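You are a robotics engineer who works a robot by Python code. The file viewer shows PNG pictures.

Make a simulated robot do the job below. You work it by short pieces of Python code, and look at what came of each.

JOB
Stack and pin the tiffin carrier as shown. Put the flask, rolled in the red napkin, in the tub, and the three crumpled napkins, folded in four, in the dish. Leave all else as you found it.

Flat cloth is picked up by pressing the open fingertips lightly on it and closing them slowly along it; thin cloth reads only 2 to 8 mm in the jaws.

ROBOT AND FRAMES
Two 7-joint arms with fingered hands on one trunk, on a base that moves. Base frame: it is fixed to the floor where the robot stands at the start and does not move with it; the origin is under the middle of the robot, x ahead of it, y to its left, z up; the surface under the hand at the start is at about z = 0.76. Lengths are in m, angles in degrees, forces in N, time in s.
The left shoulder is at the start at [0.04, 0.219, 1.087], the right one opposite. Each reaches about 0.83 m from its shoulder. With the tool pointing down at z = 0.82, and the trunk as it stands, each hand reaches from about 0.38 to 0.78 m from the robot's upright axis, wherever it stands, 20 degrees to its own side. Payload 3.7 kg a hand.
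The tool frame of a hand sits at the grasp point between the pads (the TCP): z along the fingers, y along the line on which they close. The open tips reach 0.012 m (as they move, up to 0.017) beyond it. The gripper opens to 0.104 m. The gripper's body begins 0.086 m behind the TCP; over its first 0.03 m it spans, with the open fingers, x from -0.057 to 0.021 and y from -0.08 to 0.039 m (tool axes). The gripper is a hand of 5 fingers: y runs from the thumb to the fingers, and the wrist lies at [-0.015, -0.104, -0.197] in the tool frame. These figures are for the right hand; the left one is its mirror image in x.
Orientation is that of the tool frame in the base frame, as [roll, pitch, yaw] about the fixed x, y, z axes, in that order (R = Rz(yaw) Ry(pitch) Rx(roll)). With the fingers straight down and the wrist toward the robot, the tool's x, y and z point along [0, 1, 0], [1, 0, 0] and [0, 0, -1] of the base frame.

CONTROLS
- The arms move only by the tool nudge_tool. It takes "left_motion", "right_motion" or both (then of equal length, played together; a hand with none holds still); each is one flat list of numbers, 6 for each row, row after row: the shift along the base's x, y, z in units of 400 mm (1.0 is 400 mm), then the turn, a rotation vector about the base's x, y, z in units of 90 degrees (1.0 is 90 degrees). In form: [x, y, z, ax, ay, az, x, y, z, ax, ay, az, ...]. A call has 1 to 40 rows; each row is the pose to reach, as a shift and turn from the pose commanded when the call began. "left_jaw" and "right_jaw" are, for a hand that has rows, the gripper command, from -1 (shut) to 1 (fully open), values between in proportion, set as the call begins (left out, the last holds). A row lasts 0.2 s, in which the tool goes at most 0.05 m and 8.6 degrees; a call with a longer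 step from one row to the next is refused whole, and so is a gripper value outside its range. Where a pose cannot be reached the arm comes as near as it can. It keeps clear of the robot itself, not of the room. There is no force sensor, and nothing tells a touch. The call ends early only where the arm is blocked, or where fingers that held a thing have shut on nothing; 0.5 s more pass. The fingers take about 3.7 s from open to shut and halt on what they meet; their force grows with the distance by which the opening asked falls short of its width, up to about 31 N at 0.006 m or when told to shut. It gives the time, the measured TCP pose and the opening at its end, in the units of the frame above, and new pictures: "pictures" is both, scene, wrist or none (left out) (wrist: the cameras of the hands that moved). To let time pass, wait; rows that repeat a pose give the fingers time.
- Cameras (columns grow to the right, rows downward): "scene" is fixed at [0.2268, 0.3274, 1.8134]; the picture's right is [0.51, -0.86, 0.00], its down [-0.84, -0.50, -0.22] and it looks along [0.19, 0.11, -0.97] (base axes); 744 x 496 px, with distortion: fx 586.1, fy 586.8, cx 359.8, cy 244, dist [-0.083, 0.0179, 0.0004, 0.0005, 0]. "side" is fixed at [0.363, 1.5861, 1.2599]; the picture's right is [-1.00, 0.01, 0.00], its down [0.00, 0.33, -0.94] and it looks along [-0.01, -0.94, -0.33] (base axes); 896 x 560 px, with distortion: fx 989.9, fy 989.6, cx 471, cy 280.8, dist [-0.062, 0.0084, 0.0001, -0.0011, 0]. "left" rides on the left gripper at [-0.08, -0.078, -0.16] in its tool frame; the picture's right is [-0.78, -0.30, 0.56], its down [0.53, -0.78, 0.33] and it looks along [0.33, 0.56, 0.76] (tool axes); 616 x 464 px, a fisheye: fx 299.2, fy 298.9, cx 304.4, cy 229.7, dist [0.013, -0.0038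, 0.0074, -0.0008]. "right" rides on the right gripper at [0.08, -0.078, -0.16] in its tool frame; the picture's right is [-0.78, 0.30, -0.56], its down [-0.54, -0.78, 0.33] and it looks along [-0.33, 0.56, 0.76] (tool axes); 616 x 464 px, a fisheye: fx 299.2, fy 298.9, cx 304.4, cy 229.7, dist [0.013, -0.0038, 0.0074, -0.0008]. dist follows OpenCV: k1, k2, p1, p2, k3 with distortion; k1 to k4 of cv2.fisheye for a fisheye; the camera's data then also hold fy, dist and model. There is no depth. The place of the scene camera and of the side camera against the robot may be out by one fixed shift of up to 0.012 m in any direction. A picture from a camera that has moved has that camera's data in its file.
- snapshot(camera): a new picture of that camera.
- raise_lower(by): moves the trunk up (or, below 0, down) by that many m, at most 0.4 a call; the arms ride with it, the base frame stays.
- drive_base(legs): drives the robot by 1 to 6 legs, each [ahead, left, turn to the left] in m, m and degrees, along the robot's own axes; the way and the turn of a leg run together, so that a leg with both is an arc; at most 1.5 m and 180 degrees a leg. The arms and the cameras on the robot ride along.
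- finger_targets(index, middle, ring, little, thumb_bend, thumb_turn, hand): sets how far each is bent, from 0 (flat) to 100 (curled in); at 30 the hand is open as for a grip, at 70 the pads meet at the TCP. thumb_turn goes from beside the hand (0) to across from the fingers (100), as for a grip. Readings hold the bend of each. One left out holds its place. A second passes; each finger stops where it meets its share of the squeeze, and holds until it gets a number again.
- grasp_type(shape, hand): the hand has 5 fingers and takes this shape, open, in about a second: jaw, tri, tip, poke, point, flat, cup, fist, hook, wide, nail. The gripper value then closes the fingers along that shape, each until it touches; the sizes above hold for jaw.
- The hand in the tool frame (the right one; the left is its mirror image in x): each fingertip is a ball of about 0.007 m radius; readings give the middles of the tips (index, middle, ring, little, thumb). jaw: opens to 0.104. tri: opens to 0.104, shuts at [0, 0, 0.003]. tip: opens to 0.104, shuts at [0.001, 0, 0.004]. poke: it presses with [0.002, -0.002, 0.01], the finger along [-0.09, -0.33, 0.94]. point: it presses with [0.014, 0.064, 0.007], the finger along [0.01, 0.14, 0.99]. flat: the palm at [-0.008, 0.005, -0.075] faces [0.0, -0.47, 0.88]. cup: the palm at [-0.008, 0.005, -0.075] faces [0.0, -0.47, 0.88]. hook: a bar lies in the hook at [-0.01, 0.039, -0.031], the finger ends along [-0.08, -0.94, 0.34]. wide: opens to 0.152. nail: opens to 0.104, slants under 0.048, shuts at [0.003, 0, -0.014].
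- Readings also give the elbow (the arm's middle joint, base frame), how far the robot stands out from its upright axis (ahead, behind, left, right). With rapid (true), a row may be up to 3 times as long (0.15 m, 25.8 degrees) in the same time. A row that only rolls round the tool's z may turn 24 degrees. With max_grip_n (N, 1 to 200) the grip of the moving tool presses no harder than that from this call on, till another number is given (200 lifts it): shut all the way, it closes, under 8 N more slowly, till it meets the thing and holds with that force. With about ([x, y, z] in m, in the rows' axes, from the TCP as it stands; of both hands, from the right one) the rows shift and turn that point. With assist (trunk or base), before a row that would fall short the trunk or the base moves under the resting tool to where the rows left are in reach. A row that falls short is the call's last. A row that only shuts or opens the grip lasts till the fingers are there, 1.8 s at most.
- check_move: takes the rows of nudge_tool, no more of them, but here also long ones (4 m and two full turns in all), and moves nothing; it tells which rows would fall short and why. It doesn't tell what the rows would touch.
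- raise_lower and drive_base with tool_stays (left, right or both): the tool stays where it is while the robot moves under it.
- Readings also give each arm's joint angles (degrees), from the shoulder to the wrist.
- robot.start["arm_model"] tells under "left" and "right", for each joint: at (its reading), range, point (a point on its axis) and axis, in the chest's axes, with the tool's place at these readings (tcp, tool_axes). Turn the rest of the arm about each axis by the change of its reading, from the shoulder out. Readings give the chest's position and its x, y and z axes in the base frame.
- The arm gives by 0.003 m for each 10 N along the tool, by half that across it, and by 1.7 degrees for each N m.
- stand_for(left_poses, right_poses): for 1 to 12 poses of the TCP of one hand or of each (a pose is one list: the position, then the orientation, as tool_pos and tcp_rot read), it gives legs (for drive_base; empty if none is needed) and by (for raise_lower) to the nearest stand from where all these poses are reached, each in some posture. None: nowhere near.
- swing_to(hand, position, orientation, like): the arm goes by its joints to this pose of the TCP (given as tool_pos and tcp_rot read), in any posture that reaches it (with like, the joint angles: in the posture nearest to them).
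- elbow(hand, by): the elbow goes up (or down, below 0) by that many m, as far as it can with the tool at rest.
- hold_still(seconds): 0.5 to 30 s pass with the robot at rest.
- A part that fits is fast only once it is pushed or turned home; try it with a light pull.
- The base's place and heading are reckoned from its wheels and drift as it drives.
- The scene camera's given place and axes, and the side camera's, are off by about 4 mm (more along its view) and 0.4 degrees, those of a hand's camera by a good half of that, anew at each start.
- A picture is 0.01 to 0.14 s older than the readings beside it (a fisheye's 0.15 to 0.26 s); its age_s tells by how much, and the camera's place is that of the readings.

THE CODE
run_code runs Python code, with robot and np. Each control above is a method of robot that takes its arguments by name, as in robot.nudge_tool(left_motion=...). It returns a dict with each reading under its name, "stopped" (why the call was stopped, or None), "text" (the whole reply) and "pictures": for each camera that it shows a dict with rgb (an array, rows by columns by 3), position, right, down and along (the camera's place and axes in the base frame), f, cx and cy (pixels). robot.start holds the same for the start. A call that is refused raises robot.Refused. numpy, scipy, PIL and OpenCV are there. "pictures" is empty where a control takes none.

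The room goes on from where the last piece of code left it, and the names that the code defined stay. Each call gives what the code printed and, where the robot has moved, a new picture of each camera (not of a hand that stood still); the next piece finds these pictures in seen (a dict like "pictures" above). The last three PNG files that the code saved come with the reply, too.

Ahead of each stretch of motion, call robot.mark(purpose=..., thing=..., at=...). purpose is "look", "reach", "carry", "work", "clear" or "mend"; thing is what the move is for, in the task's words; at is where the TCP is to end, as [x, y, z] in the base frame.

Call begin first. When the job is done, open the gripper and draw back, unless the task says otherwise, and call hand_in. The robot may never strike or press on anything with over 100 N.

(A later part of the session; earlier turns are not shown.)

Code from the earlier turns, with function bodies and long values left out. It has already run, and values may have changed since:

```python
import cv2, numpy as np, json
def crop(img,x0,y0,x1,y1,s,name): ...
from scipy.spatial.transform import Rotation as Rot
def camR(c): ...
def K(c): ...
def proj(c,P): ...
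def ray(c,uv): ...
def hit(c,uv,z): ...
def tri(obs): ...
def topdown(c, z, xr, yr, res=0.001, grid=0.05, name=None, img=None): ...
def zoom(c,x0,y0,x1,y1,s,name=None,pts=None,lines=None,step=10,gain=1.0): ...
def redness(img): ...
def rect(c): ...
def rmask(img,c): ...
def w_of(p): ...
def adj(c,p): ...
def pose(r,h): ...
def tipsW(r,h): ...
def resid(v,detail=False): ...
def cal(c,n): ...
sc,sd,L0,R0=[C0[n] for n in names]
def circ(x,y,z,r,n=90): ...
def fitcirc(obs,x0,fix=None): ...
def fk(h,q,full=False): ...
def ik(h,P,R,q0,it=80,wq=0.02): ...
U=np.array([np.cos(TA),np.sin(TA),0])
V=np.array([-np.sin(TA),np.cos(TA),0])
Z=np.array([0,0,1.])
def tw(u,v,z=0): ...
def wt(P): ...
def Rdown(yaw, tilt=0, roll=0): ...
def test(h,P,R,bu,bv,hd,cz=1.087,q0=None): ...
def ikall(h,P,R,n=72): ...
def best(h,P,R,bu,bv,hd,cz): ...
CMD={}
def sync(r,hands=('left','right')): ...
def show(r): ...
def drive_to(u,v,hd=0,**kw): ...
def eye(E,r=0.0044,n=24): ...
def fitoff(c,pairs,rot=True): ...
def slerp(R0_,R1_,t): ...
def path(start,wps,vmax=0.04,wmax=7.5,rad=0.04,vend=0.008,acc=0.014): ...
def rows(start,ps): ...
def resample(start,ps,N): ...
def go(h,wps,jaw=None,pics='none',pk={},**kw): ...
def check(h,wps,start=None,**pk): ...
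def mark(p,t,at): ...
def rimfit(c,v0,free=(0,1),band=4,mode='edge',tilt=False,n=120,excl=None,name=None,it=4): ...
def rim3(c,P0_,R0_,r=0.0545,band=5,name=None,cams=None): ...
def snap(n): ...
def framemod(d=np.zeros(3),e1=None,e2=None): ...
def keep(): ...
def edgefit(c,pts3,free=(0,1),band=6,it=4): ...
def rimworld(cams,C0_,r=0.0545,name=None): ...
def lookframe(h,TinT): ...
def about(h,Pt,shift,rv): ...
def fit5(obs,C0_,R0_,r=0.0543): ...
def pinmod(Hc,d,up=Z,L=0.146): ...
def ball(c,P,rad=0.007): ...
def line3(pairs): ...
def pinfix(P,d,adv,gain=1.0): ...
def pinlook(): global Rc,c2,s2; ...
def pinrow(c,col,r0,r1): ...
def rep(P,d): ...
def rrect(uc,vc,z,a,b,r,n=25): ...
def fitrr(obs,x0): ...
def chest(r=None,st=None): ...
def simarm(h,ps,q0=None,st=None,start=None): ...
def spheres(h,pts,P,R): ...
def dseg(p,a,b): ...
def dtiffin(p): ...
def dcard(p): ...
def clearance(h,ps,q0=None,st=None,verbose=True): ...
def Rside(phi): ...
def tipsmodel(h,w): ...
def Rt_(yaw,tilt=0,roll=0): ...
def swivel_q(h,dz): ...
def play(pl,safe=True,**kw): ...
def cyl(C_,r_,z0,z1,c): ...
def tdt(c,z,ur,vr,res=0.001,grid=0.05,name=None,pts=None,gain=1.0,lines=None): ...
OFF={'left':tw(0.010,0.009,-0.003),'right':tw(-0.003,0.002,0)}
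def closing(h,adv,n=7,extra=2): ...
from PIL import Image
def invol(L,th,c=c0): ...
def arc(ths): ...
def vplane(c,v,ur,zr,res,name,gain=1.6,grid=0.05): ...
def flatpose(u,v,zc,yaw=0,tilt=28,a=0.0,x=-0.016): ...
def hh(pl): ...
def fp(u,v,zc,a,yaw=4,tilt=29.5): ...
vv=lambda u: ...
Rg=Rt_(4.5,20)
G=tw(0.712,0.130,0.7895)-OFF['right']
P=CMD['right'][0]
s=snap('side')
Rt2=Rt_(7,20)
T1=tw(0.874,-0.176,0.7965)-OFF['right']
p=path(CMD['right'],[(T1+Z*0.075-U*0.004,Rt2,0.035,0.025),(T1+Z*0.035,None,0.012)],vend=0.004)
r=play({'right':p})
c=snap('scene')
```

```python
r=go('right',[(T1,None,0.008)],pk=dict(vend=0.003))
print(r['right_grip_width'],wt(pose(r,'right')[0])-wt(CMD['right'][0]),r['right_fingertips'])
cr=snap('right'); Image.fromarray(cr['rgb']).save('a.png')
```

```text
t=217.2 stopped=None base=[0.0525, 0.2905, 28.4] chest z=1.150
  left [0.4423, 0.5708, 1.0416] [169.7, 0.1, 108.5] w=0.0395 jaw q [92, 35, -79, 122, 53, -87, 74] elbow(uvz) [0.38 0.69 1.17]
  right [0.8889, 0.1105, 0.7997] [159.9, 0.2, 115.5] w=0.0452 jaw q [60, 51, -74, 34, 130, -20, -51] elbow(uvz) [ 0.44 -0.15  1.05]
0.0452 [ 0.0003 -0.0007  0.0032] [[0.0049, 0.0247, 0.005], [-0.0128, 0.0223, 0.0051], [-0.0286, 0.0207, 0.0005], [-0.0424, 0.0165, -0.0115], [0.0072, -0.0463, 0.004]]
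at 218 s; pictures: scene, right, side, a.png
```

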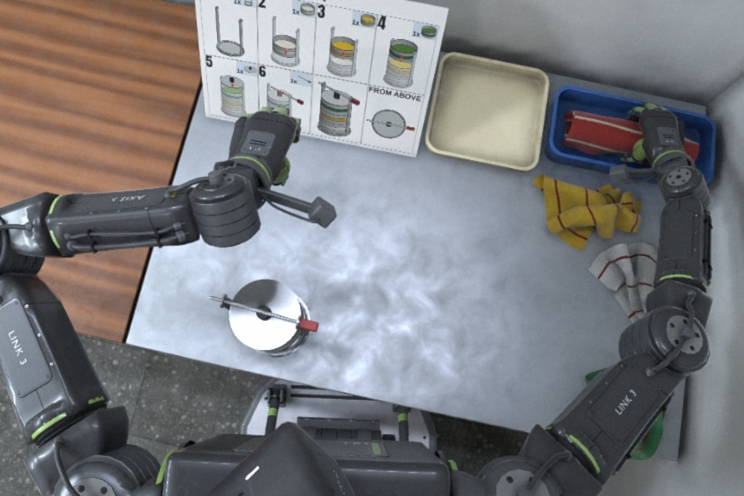

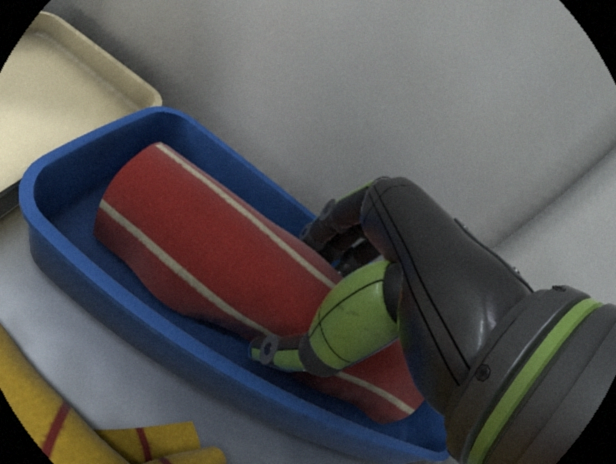

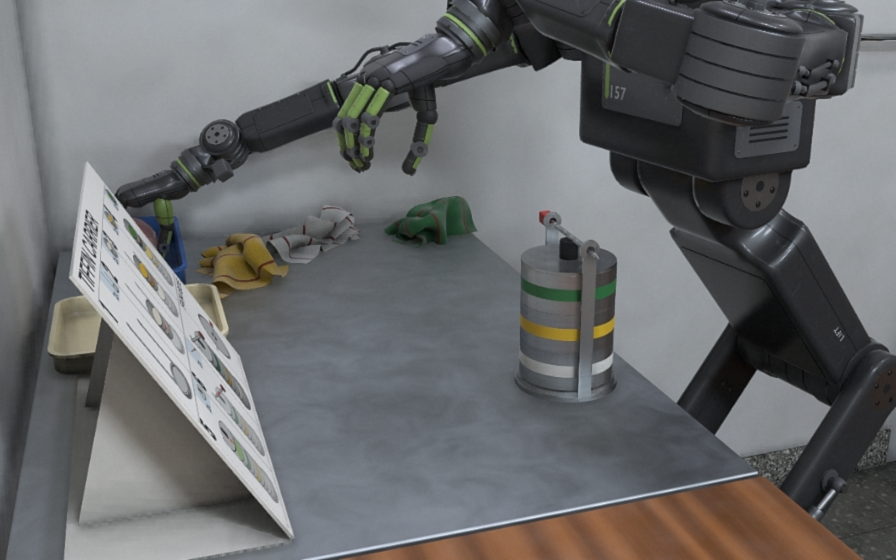

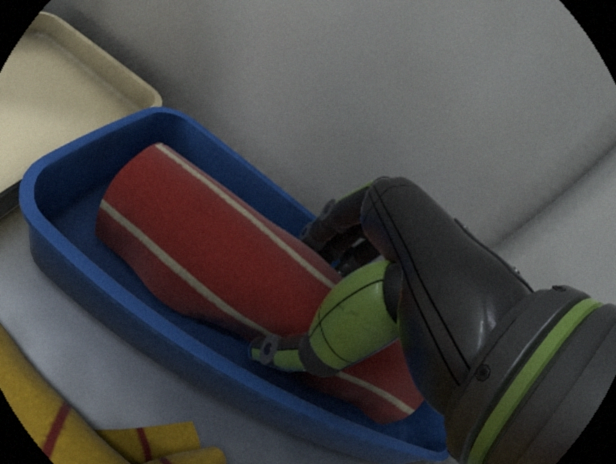

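```python
P,R=CMD['right']
E=tw(0.74,-0.12,0.93)-OFF['right']
mark('clear','flask in red napkin',E)
r=play({'right':[(P-U*0.002+Z*0.002,R)]*5},jaw={'right':0.086/0.052-1},quiet=True)
print(r['right_grip_width'],r['right_fingertips'])
p=path(CMD['right'],[(P-U*0.012+Z*0.045,None,0.010,0.02),(P-U*0.04+Z*0.10+V*0.01,None,0.03),(E,Rt_(0,8),0.035)])
clearance('right',p)
r=play({'right':p})
cr=snap('right'); c=snap('scene'); keep() if False else None
crY=cr
tdt(c,0.80,(0.76,0.98),(-0.37,0.02),0.0004,0.02,'a.png',gain=1.3)
tdt(cr,0.77,(0.45,0.82),(-0.36,0.04),0.0004,0.02,'b.png',gain=1.5)
```

```text
0.087 [[0.0061, 0.0504, 0.0043], [-0.0116, 0.0499, 0.0037], [-0.0278, 0.051, 0.0007], [-0.0424, 0.0502, -0.0166], [0.0005, -0.0517, 0.0035]]
right clear {'tiffin': (0.329, 'upper', 0), 'wall': (0.04, 'elbow', 10), 'card': (0.323, 'cam', 0), 'table': (0.1, 'knuckle', 0)} ikerr 0.000 end q [109, 80, -119, 97, 63, -41, 41] elbow [ 0.35 -0.24  1.16]
t=222.5 stopped=None base=[0.0525, 0.2905, 28.4] chest z=1.147
  left [0.4432, 0.5705, 1.0411] [169.8, 0.1, 108.5] w=0.0395 jaw q [93, 35, -78, 121, 53, -87, 74] elbow(uvz) [0.38 0.69 1.16]
  right [0.743, 0.1219, 0.9316] [171.8, 0.2, 108.5] w=0.0870 jaw q [108, 80, -117, 97, 64, -42, 40] elbow(uvz) [ 0.34 -0.24  1.16]
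at 222 s; pictures: scene, right, side, a.png, b.png
```

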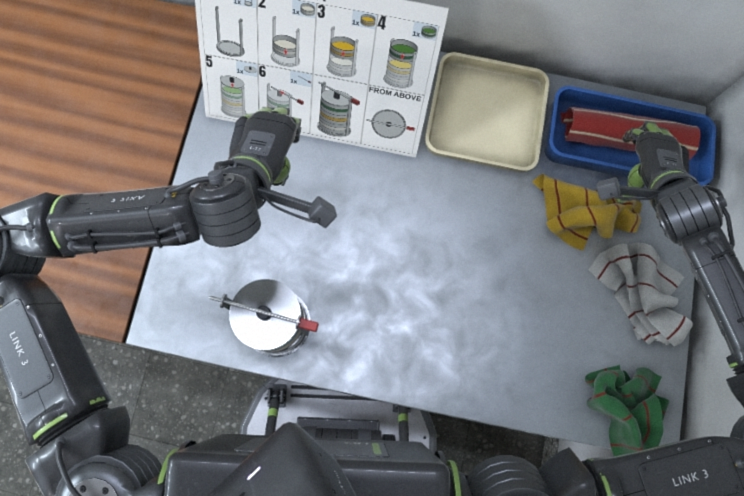

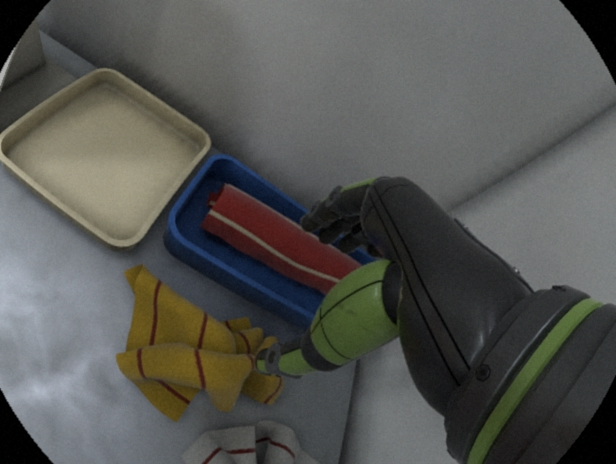

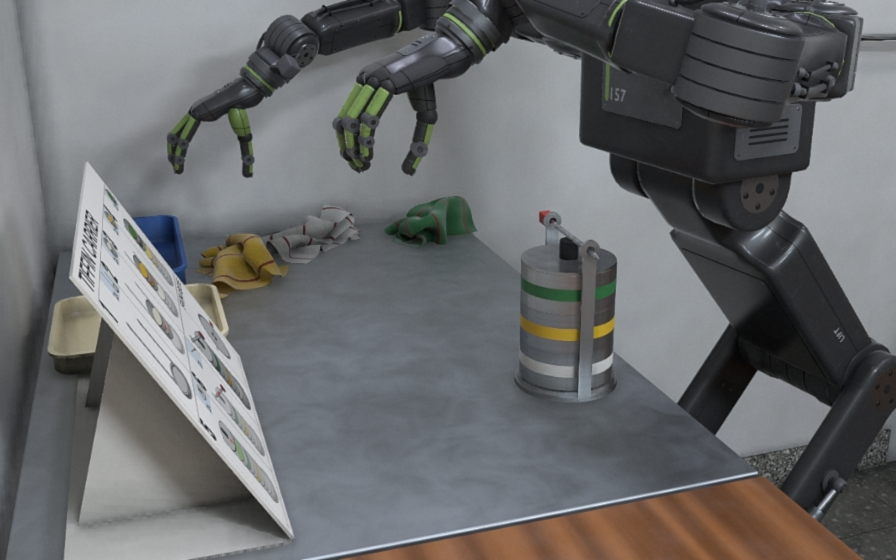

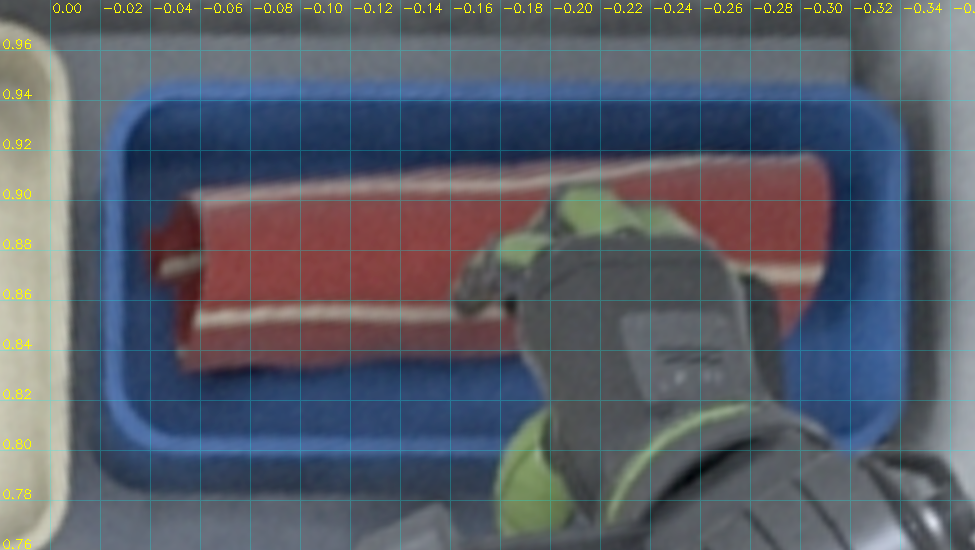

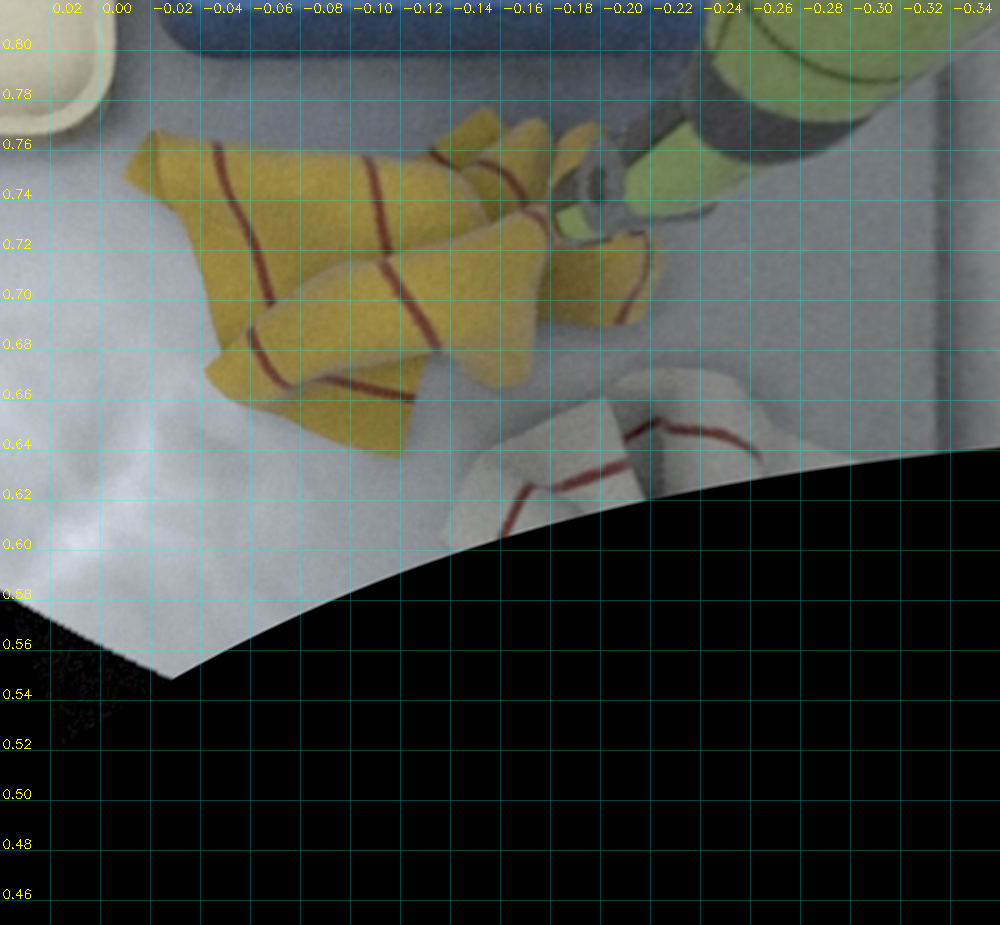

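```python
s=snap('side')
zoom(s,185,190,375,310,5.5,'a.png',gain=1.5,step=10)
zoom(cr,105,250,305,430,5,'b.png',gain=1.7,step=10)
zoom(sc,520,160,705,360,5,'c.png',gain=1.3,step=10)
```

```text
at 222 s; pictures: a.png, b.png, c.png
```

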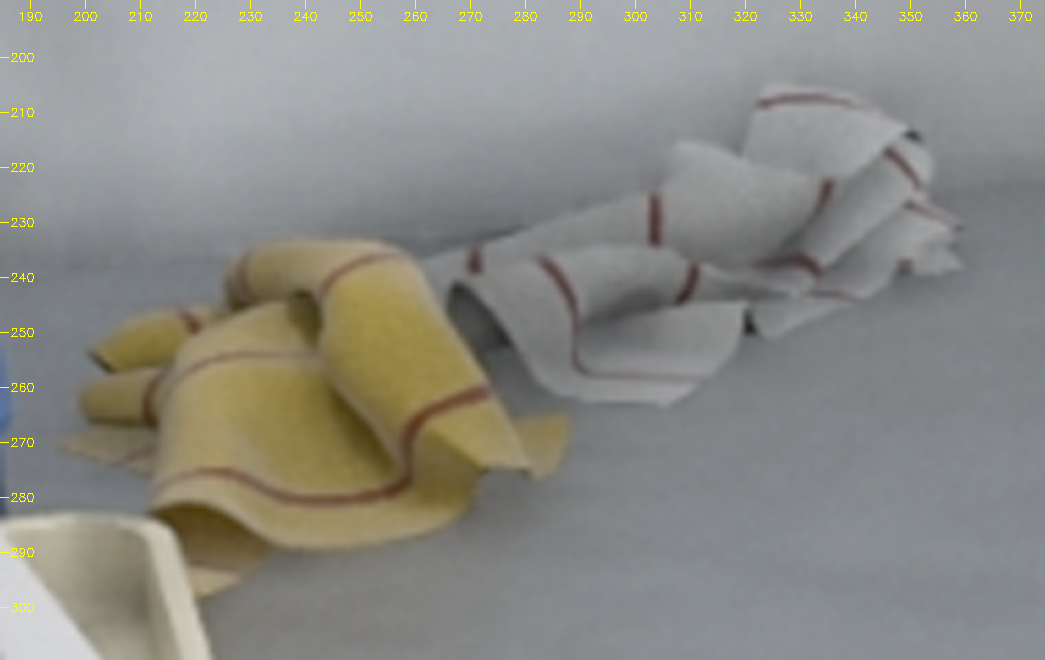

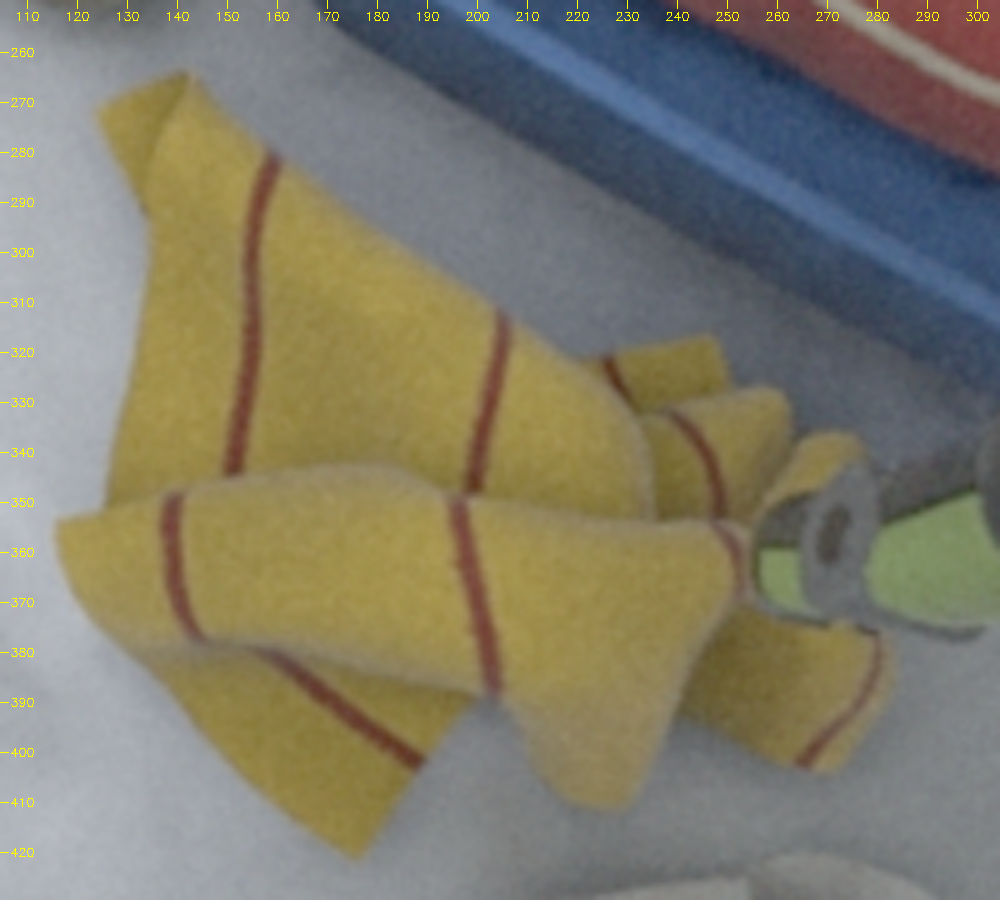

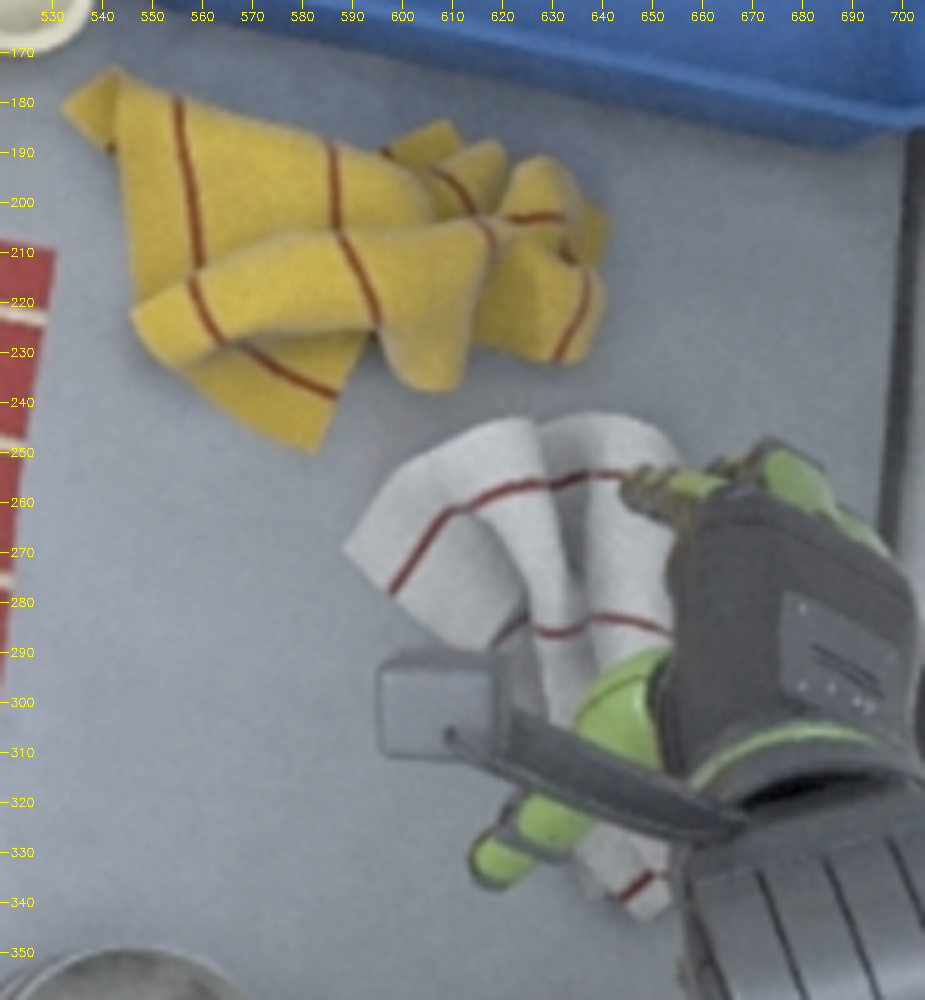

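```python
Bc=hit(sc,(582.3,250.3),0.761); print(wt(Bc), wt(hit(cr,(176,421.5),0.761)+OFF['right']))
yaw=28; d=np.cos(np.radians(yaw))*U+np.sin(np.radians(yaw))*V
RR=Rt_(yaw,0.4)
G=Bc+d*0.017-OFF['right']; G[2]=0.769
pre=G-d*0.012+Z*0.045
p=path(CMD['right'],[(pre+Z*0.04+U*0.01,RR,0.022,0.02),(pre,None,0.012)])
clearance('right',p); print(len(p))
mark('reach','yellow napkin',G)
r=play({'right':p},jaw={'right':0.024/0.052-1})
cr=snap('right'); T=tipsW(r,'right'); print(np.round([wt(t+OFF['right']) for t in T],4))
zoom(cr,160,130,420,390,3.6,'a.png',gain=1.7,step=20)
tdt(cr,0.761,(0.58,0.80),(-0.22,0.02),0.0003,0.01,'b.png',gain=1.6)
```

```text
[ 0.6374 -0.1225  0.761 ] [ 0.6331 -0.1235  0.761 ]
right clear {'tiffin': (0.372, 'upper', 0), 'wall': (0.024, 'elbow', 6), 'card': (0.33, 'knuckle', 9), 'table': (0.103, 'knuckle', 9)} ikerr 0.000 end q [100, 87, -126, 98, 96, -27, -13] elbow [ 0.31 -0.26  1.14]
10
t=224.9 stopped=None base=[0.0525, 0.2905, 28.4] chest z=1.147
  left [0.4432, 0.5705, 1.0412] [169.8, 0.1, 108.5] w=0.0395 jaw q [93, 35, -78, 121, 53, -87, 74] elbow(uvz) [0.38 0.69 1.16]
  right [0.6497, 0.091, 0.8146] [179.6, 0.1, 136.5] w=0.0239 jaw q [96, 88, -122, 98, 96, -28, -14] elbow(uvz) [ 0.3  -0.25  1.14]
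[[ 0.6552 -0.1053  0.8106]
 [ 0.6632 -0.1211  0.8102]
 [ 0.6716 -0.1358  0.8145]
 [ 0.6801 -0.1476  0.8264]
 [ 0.624  -0.1296  0.8122]]
at 225 s; pictures: scene, right, side, a.png, b.png
```

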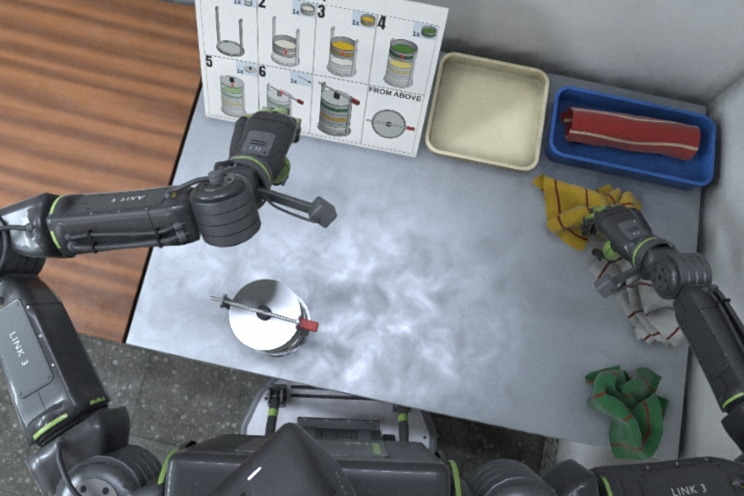

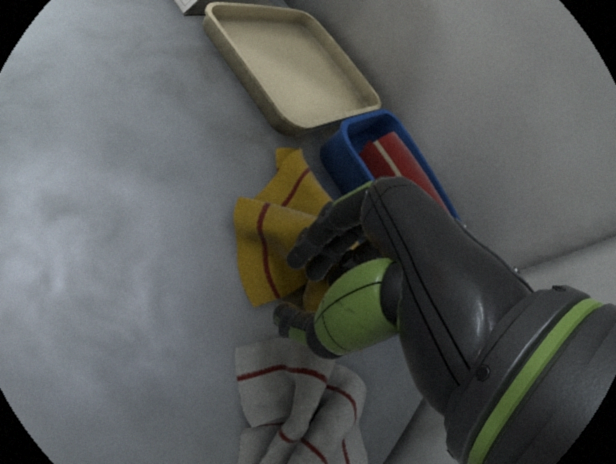

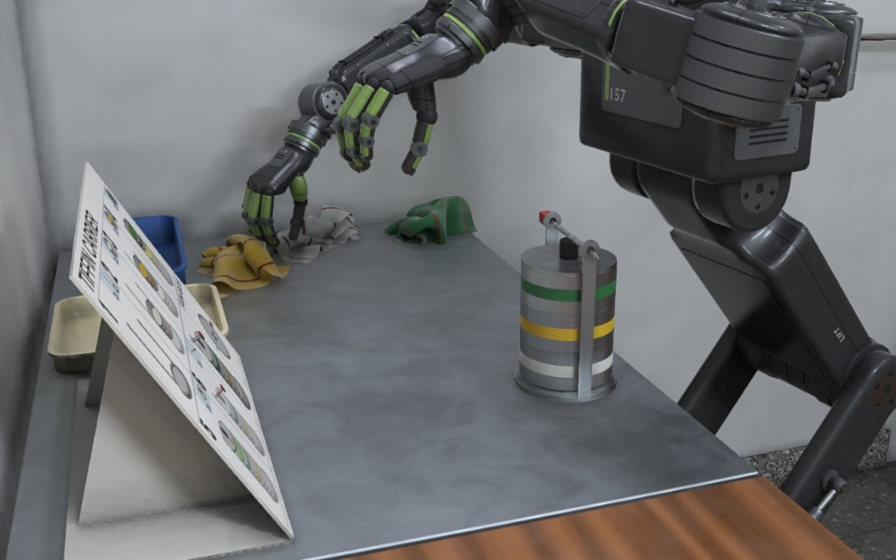

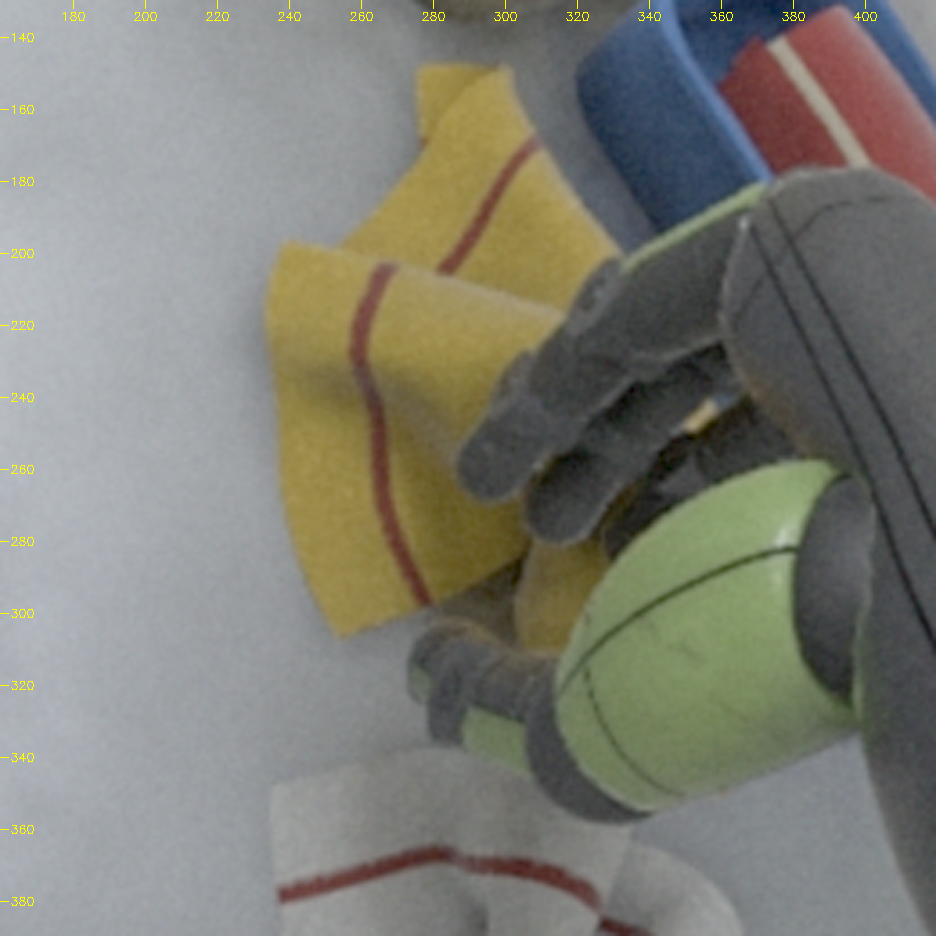

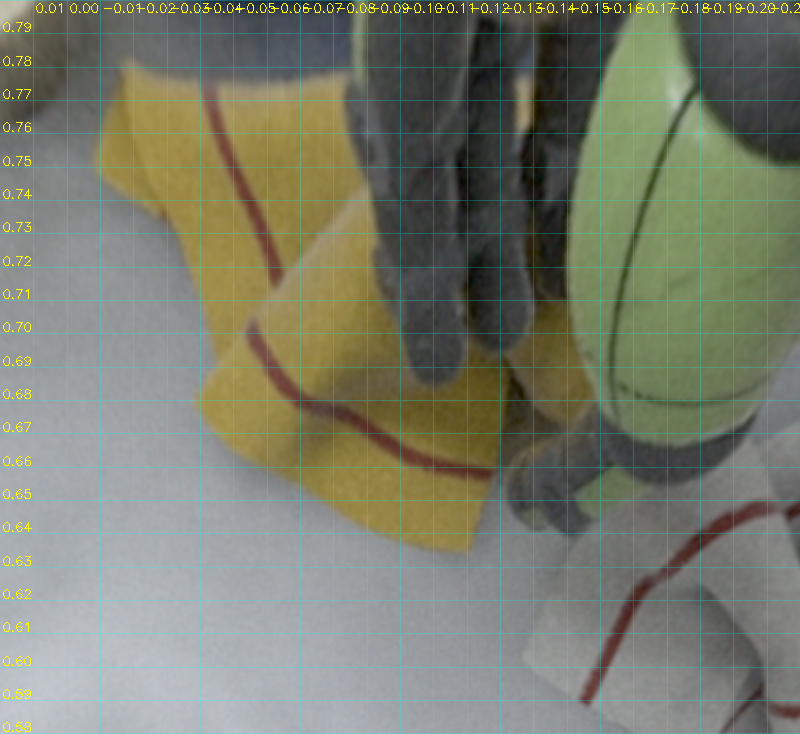

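```python
Bt=hit(cr,(254.2,306.5),0.761); print(wt(Bt))
G=Bt+d*0.0215; G[2]=0.769
r=go('right',[(G-d*0.010+Z*0.014,None,0.012,0.008),(G,None,0.004)],pk=dict(vend=0.002))
print(wt(pose(r,'right')[0])-wt(G),np.round([wt(t) for t in tipsW(r,'right')],4))
cr=snap('right'); zoom(cr,200,170,400,370,4.5,'a.png',gain=1.7,step=20)
```

```text
[ 0.6352 -0.1207  0.761 ]
t=226.7 stopped=None base=[0.0525, 0.2905, 28.4] chest z=1.147
  left [0.4424, 0.5704, 1.0417] [169.7, 0.1, 108.5] w=0.0395 jaw q [93, 35, -78, 121, 53, -87, 74] elbow(uvz) [0.38 0.69 1.16]
  right [0.6547, 0.1022, 0.7722] [179.5, 0.2, 136.5] w=0.0243 jaw q [90, 81, -124, 93, 98, -19, -15] elbow(uvz) [ 0.33 -0.24  1.14]
[-0.0007  0.0009  0.0032] [[ 0.6675 -0.0952  0.7682]
 [ 0.6754 -0.111   0.7678]
 [ 0.6839 -0.1258  0.7722]
 [ 0.6924 -0.1375  0.7841]
 [ 0.6348 -0.1201  0.7696]]
at 227 s; pictures: scene, right, side, a.png
```

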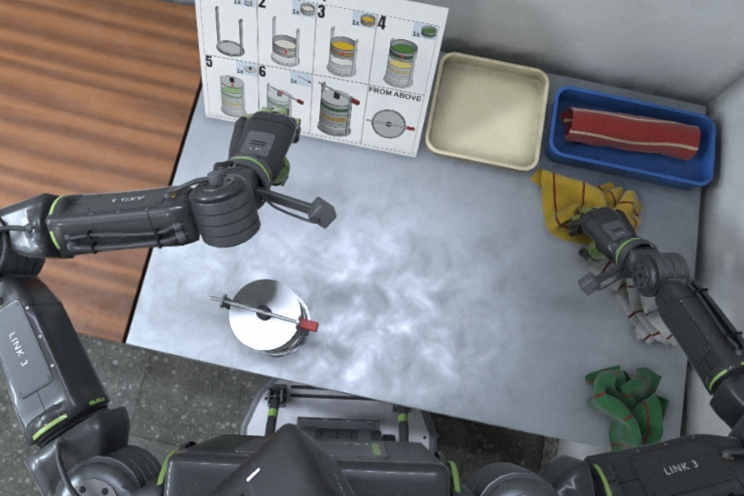

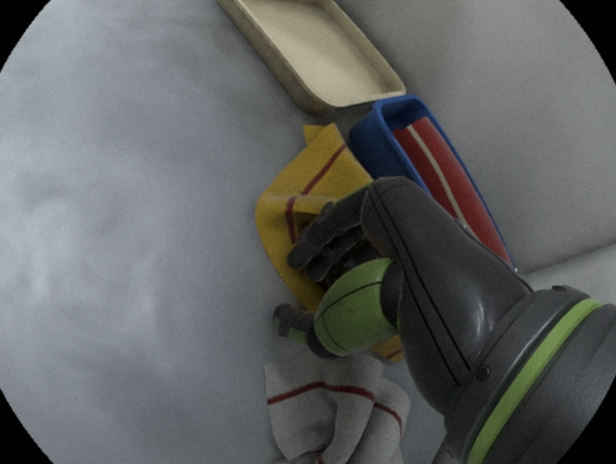

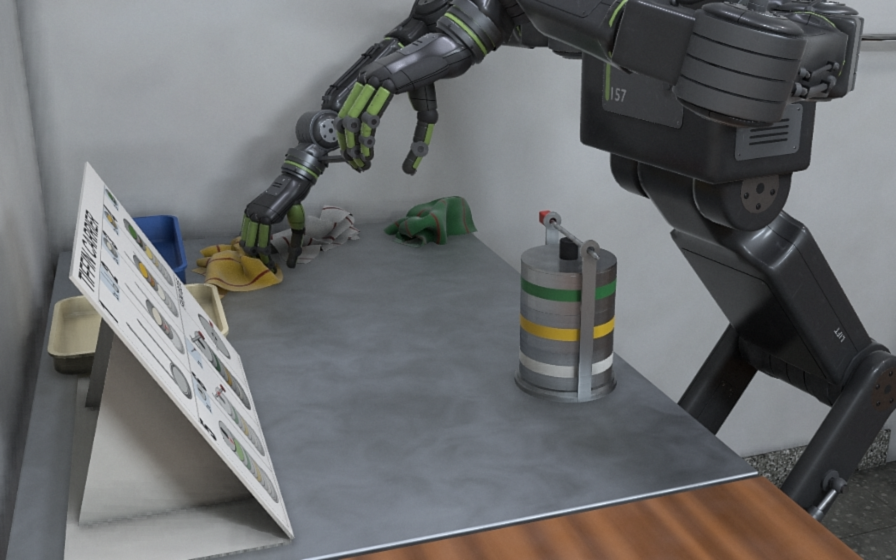

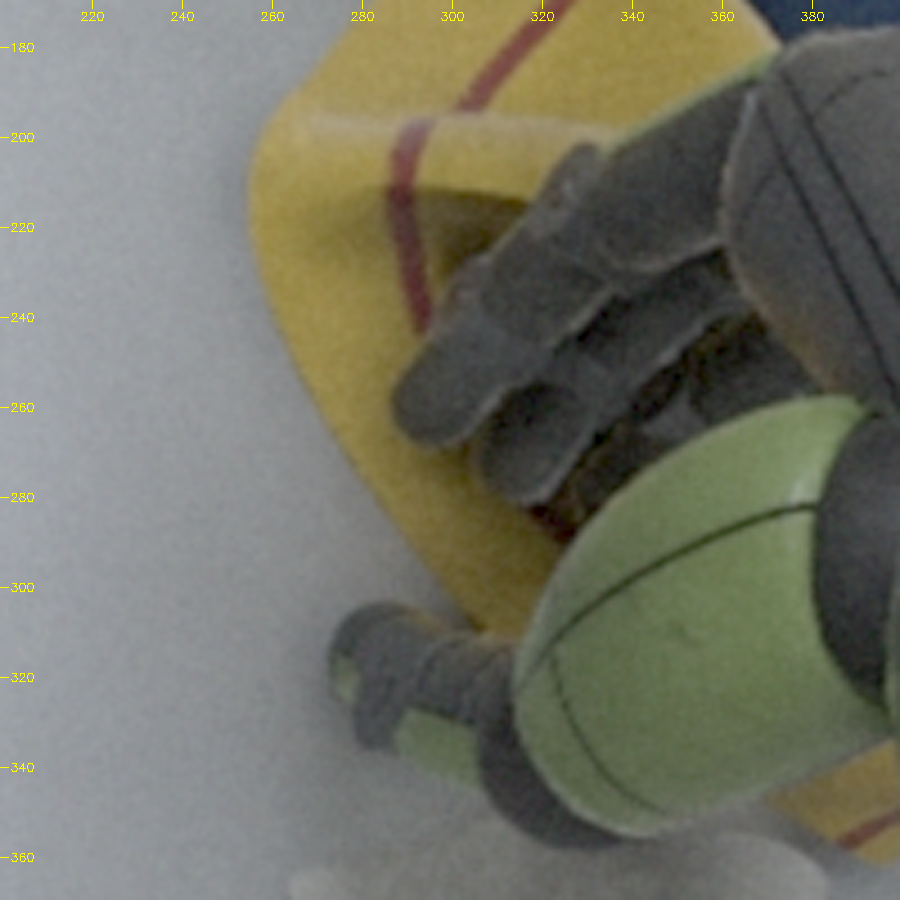

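```python
T=[wt(t) for t in tipsW(r,'right')]
tdt(cr,0.761,(0.60,0.76),(-0.20,-0.02),0.0002,0.01,'a.png',gain=1.8,pts=T)
c=snap('scene'); zoom(c,520,160,660,290,7,'b.png',gain=1.3)
s=snap('side'); zoom(s,185,190,335,310,6.5,'c.png',gain=1.5)
```

```text
at 227 s; pictures: a.png, b.png, c.png
```

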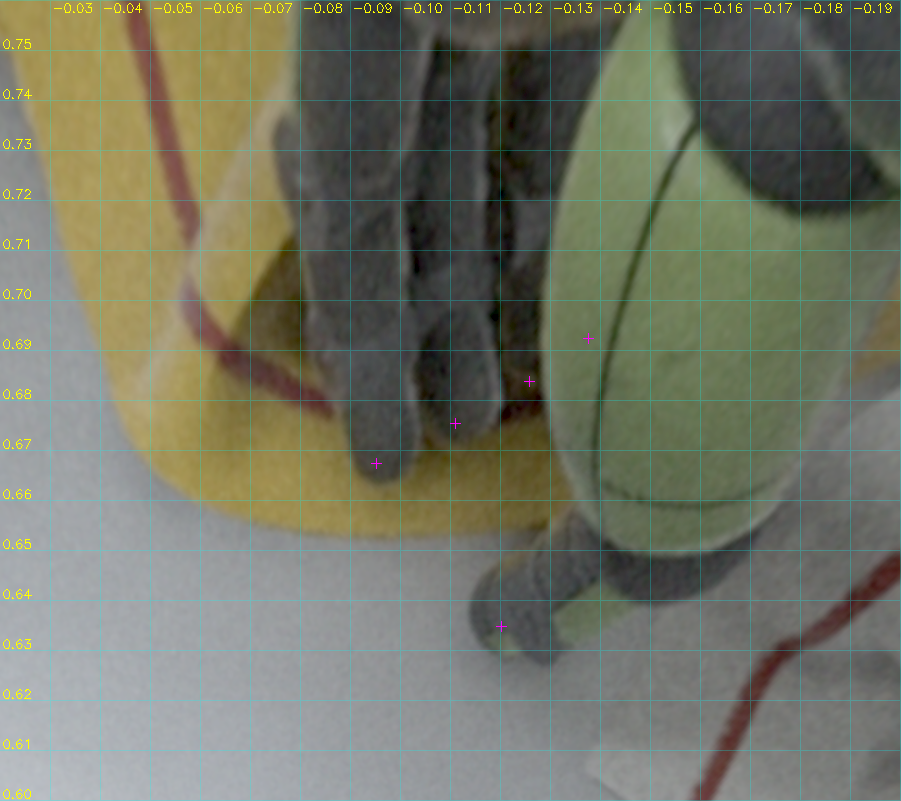

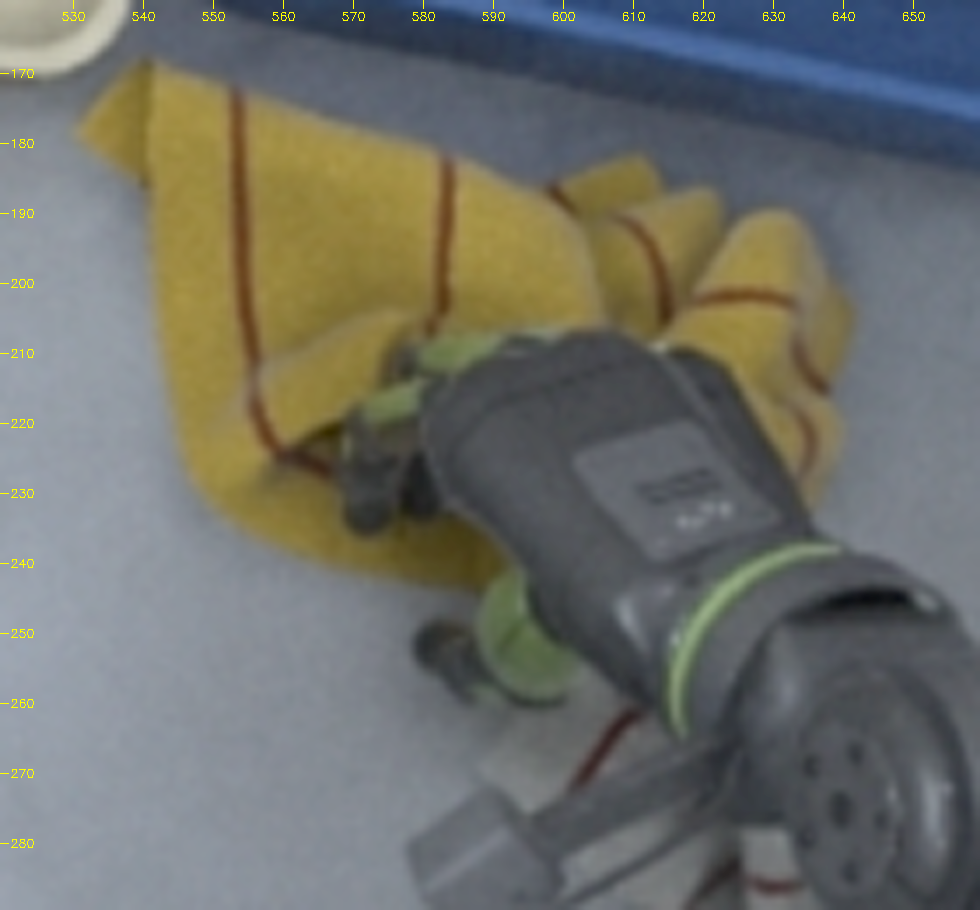

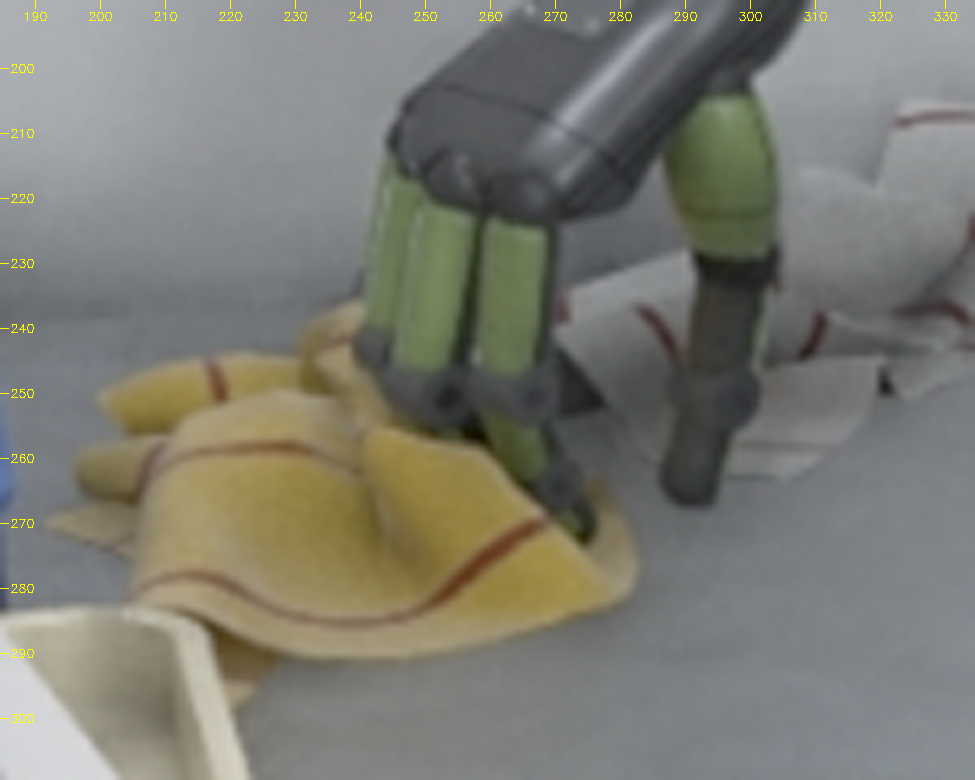

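```python
P,R=about('right',np.array([0,0.02,0.004]),[0,0,-0.001],Rot.from_matrix(Rt_(yaw,3.5)@CMD['right'][1].T).as_rotvec())
ps=[(P+d*0.008*min(1,k/5),R) for k in range(1,9)]
mark('reach','yellow napkin',ps[-1][0])
r=play({'right':ps},jaw={'right':-1},max_grip_n=20)
print(r['right_bend'],np.round([wt(t) for t in tipsW(r,'right')],4))
cr=snap('right'); zoom(cr,200,170,400,370,4.5,'a.png',gain=1.7,step=20)
s=snap('side'); zoom(s,185,190,335,310,6.5,'c.png',gain=1.5)
```

```text
t=228.8 stopped=None base=[0.0525, 0.2905, 28.4] chest z=1.147
  left [0.4425, 0.5704, 1.0416] [169.8, 0.1, 108.5] w=0.0395 jaw q [93, 35, -78, 121, 53, -87, 74] elbow(uvz) [0.38 0.69 1.16]
  right [0.6613, 0.1079, 0.772] [176.5, 0.1, 136.4] w=0.0000 jaw q [87, 81, -123, 92, 103, -15, -19] elbow(uvz) [ 0.34 -0.24  1.13]
[70.0, 72.0, 72.0, 72.0, 70.0, 100.0] [[ 0.6596 -0.099   0.7686]
 [ 0.6643 -0.1159  0.7691]
 [ 0.6748 -0.1314  0.7716]
 [ 0.683  -0.1431  0.7851]
 [ 0.6605 -0.1081  0.7697]]
at 229 s; pictures: scene, right, side, a.png, c.png
```

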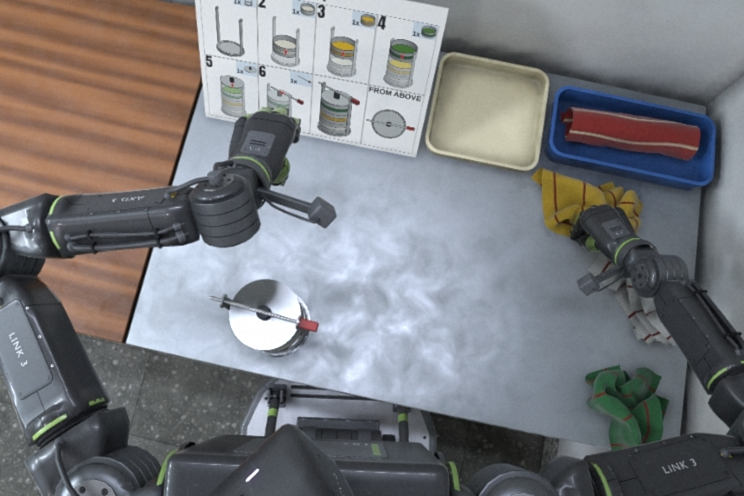

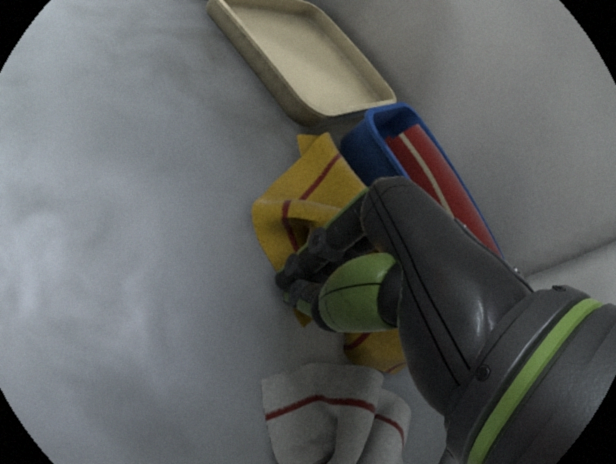

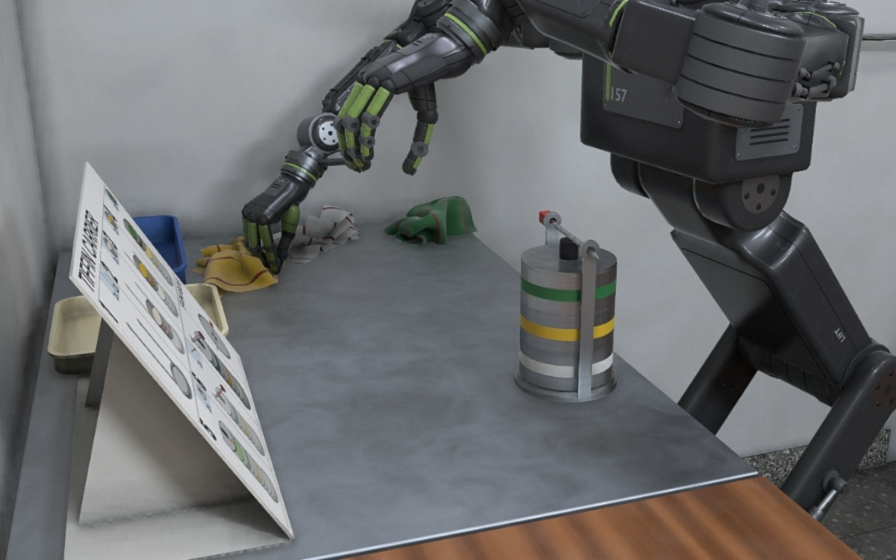

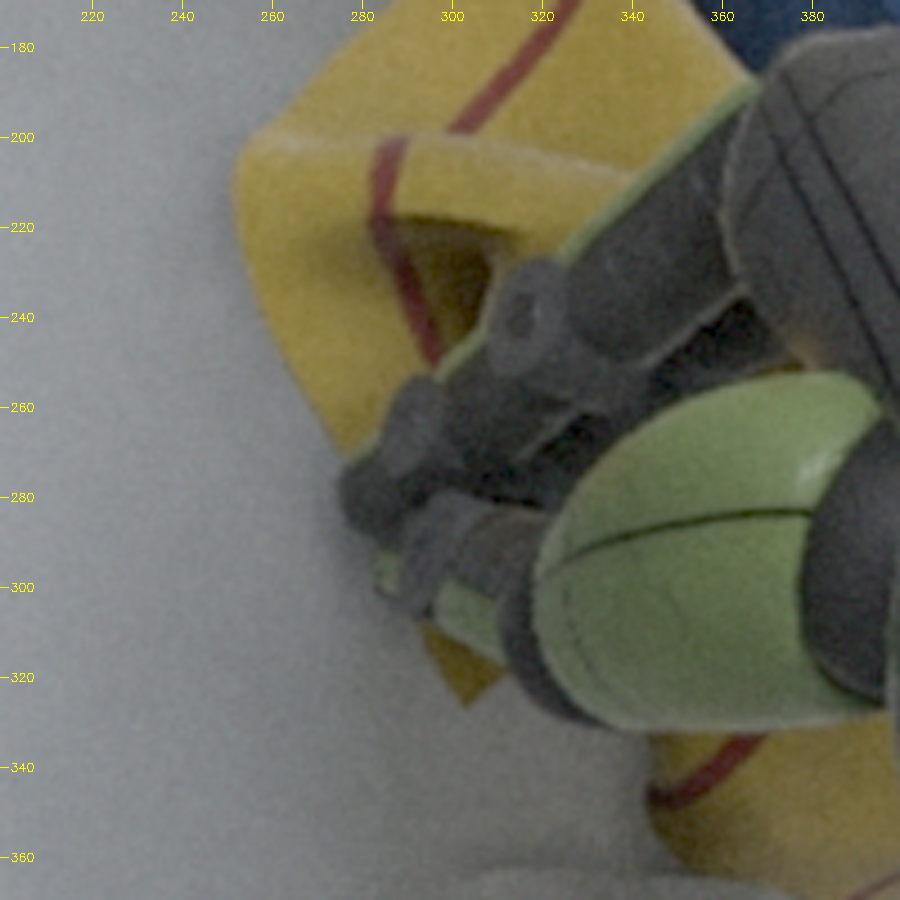

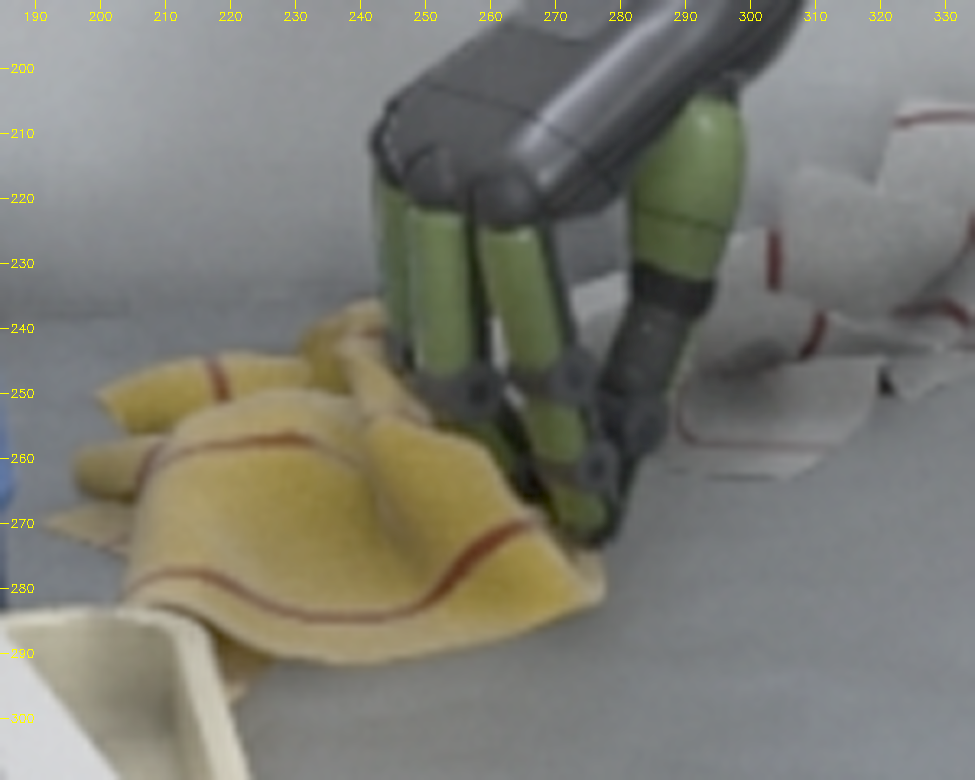

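```python
Bt=hit(cr,(303,326.5),0.761); print('corner',wt(Bt))
T=[wt(t) for t in tipsW(r,'right')]
tdt(cr,0.761,(0.60,0.78),(-0.21,-0.01),0.00022,0.01,'a.png',gain=1.8,pts=T)
print(r['right_fingertips'])
```

```text
corner [ 0.6523 -0.1318  0.761 ]
[[0.0074, 0.0015, 0.0035], [-0.0097, -0.0022, 0.0028], [-0.0283, -0.0001, 0.0004], [-0.0426, 0.0025, -0.0129], [-0.001, -0.0019, 0.0022]]
at 229 s; pictures: a.png
```

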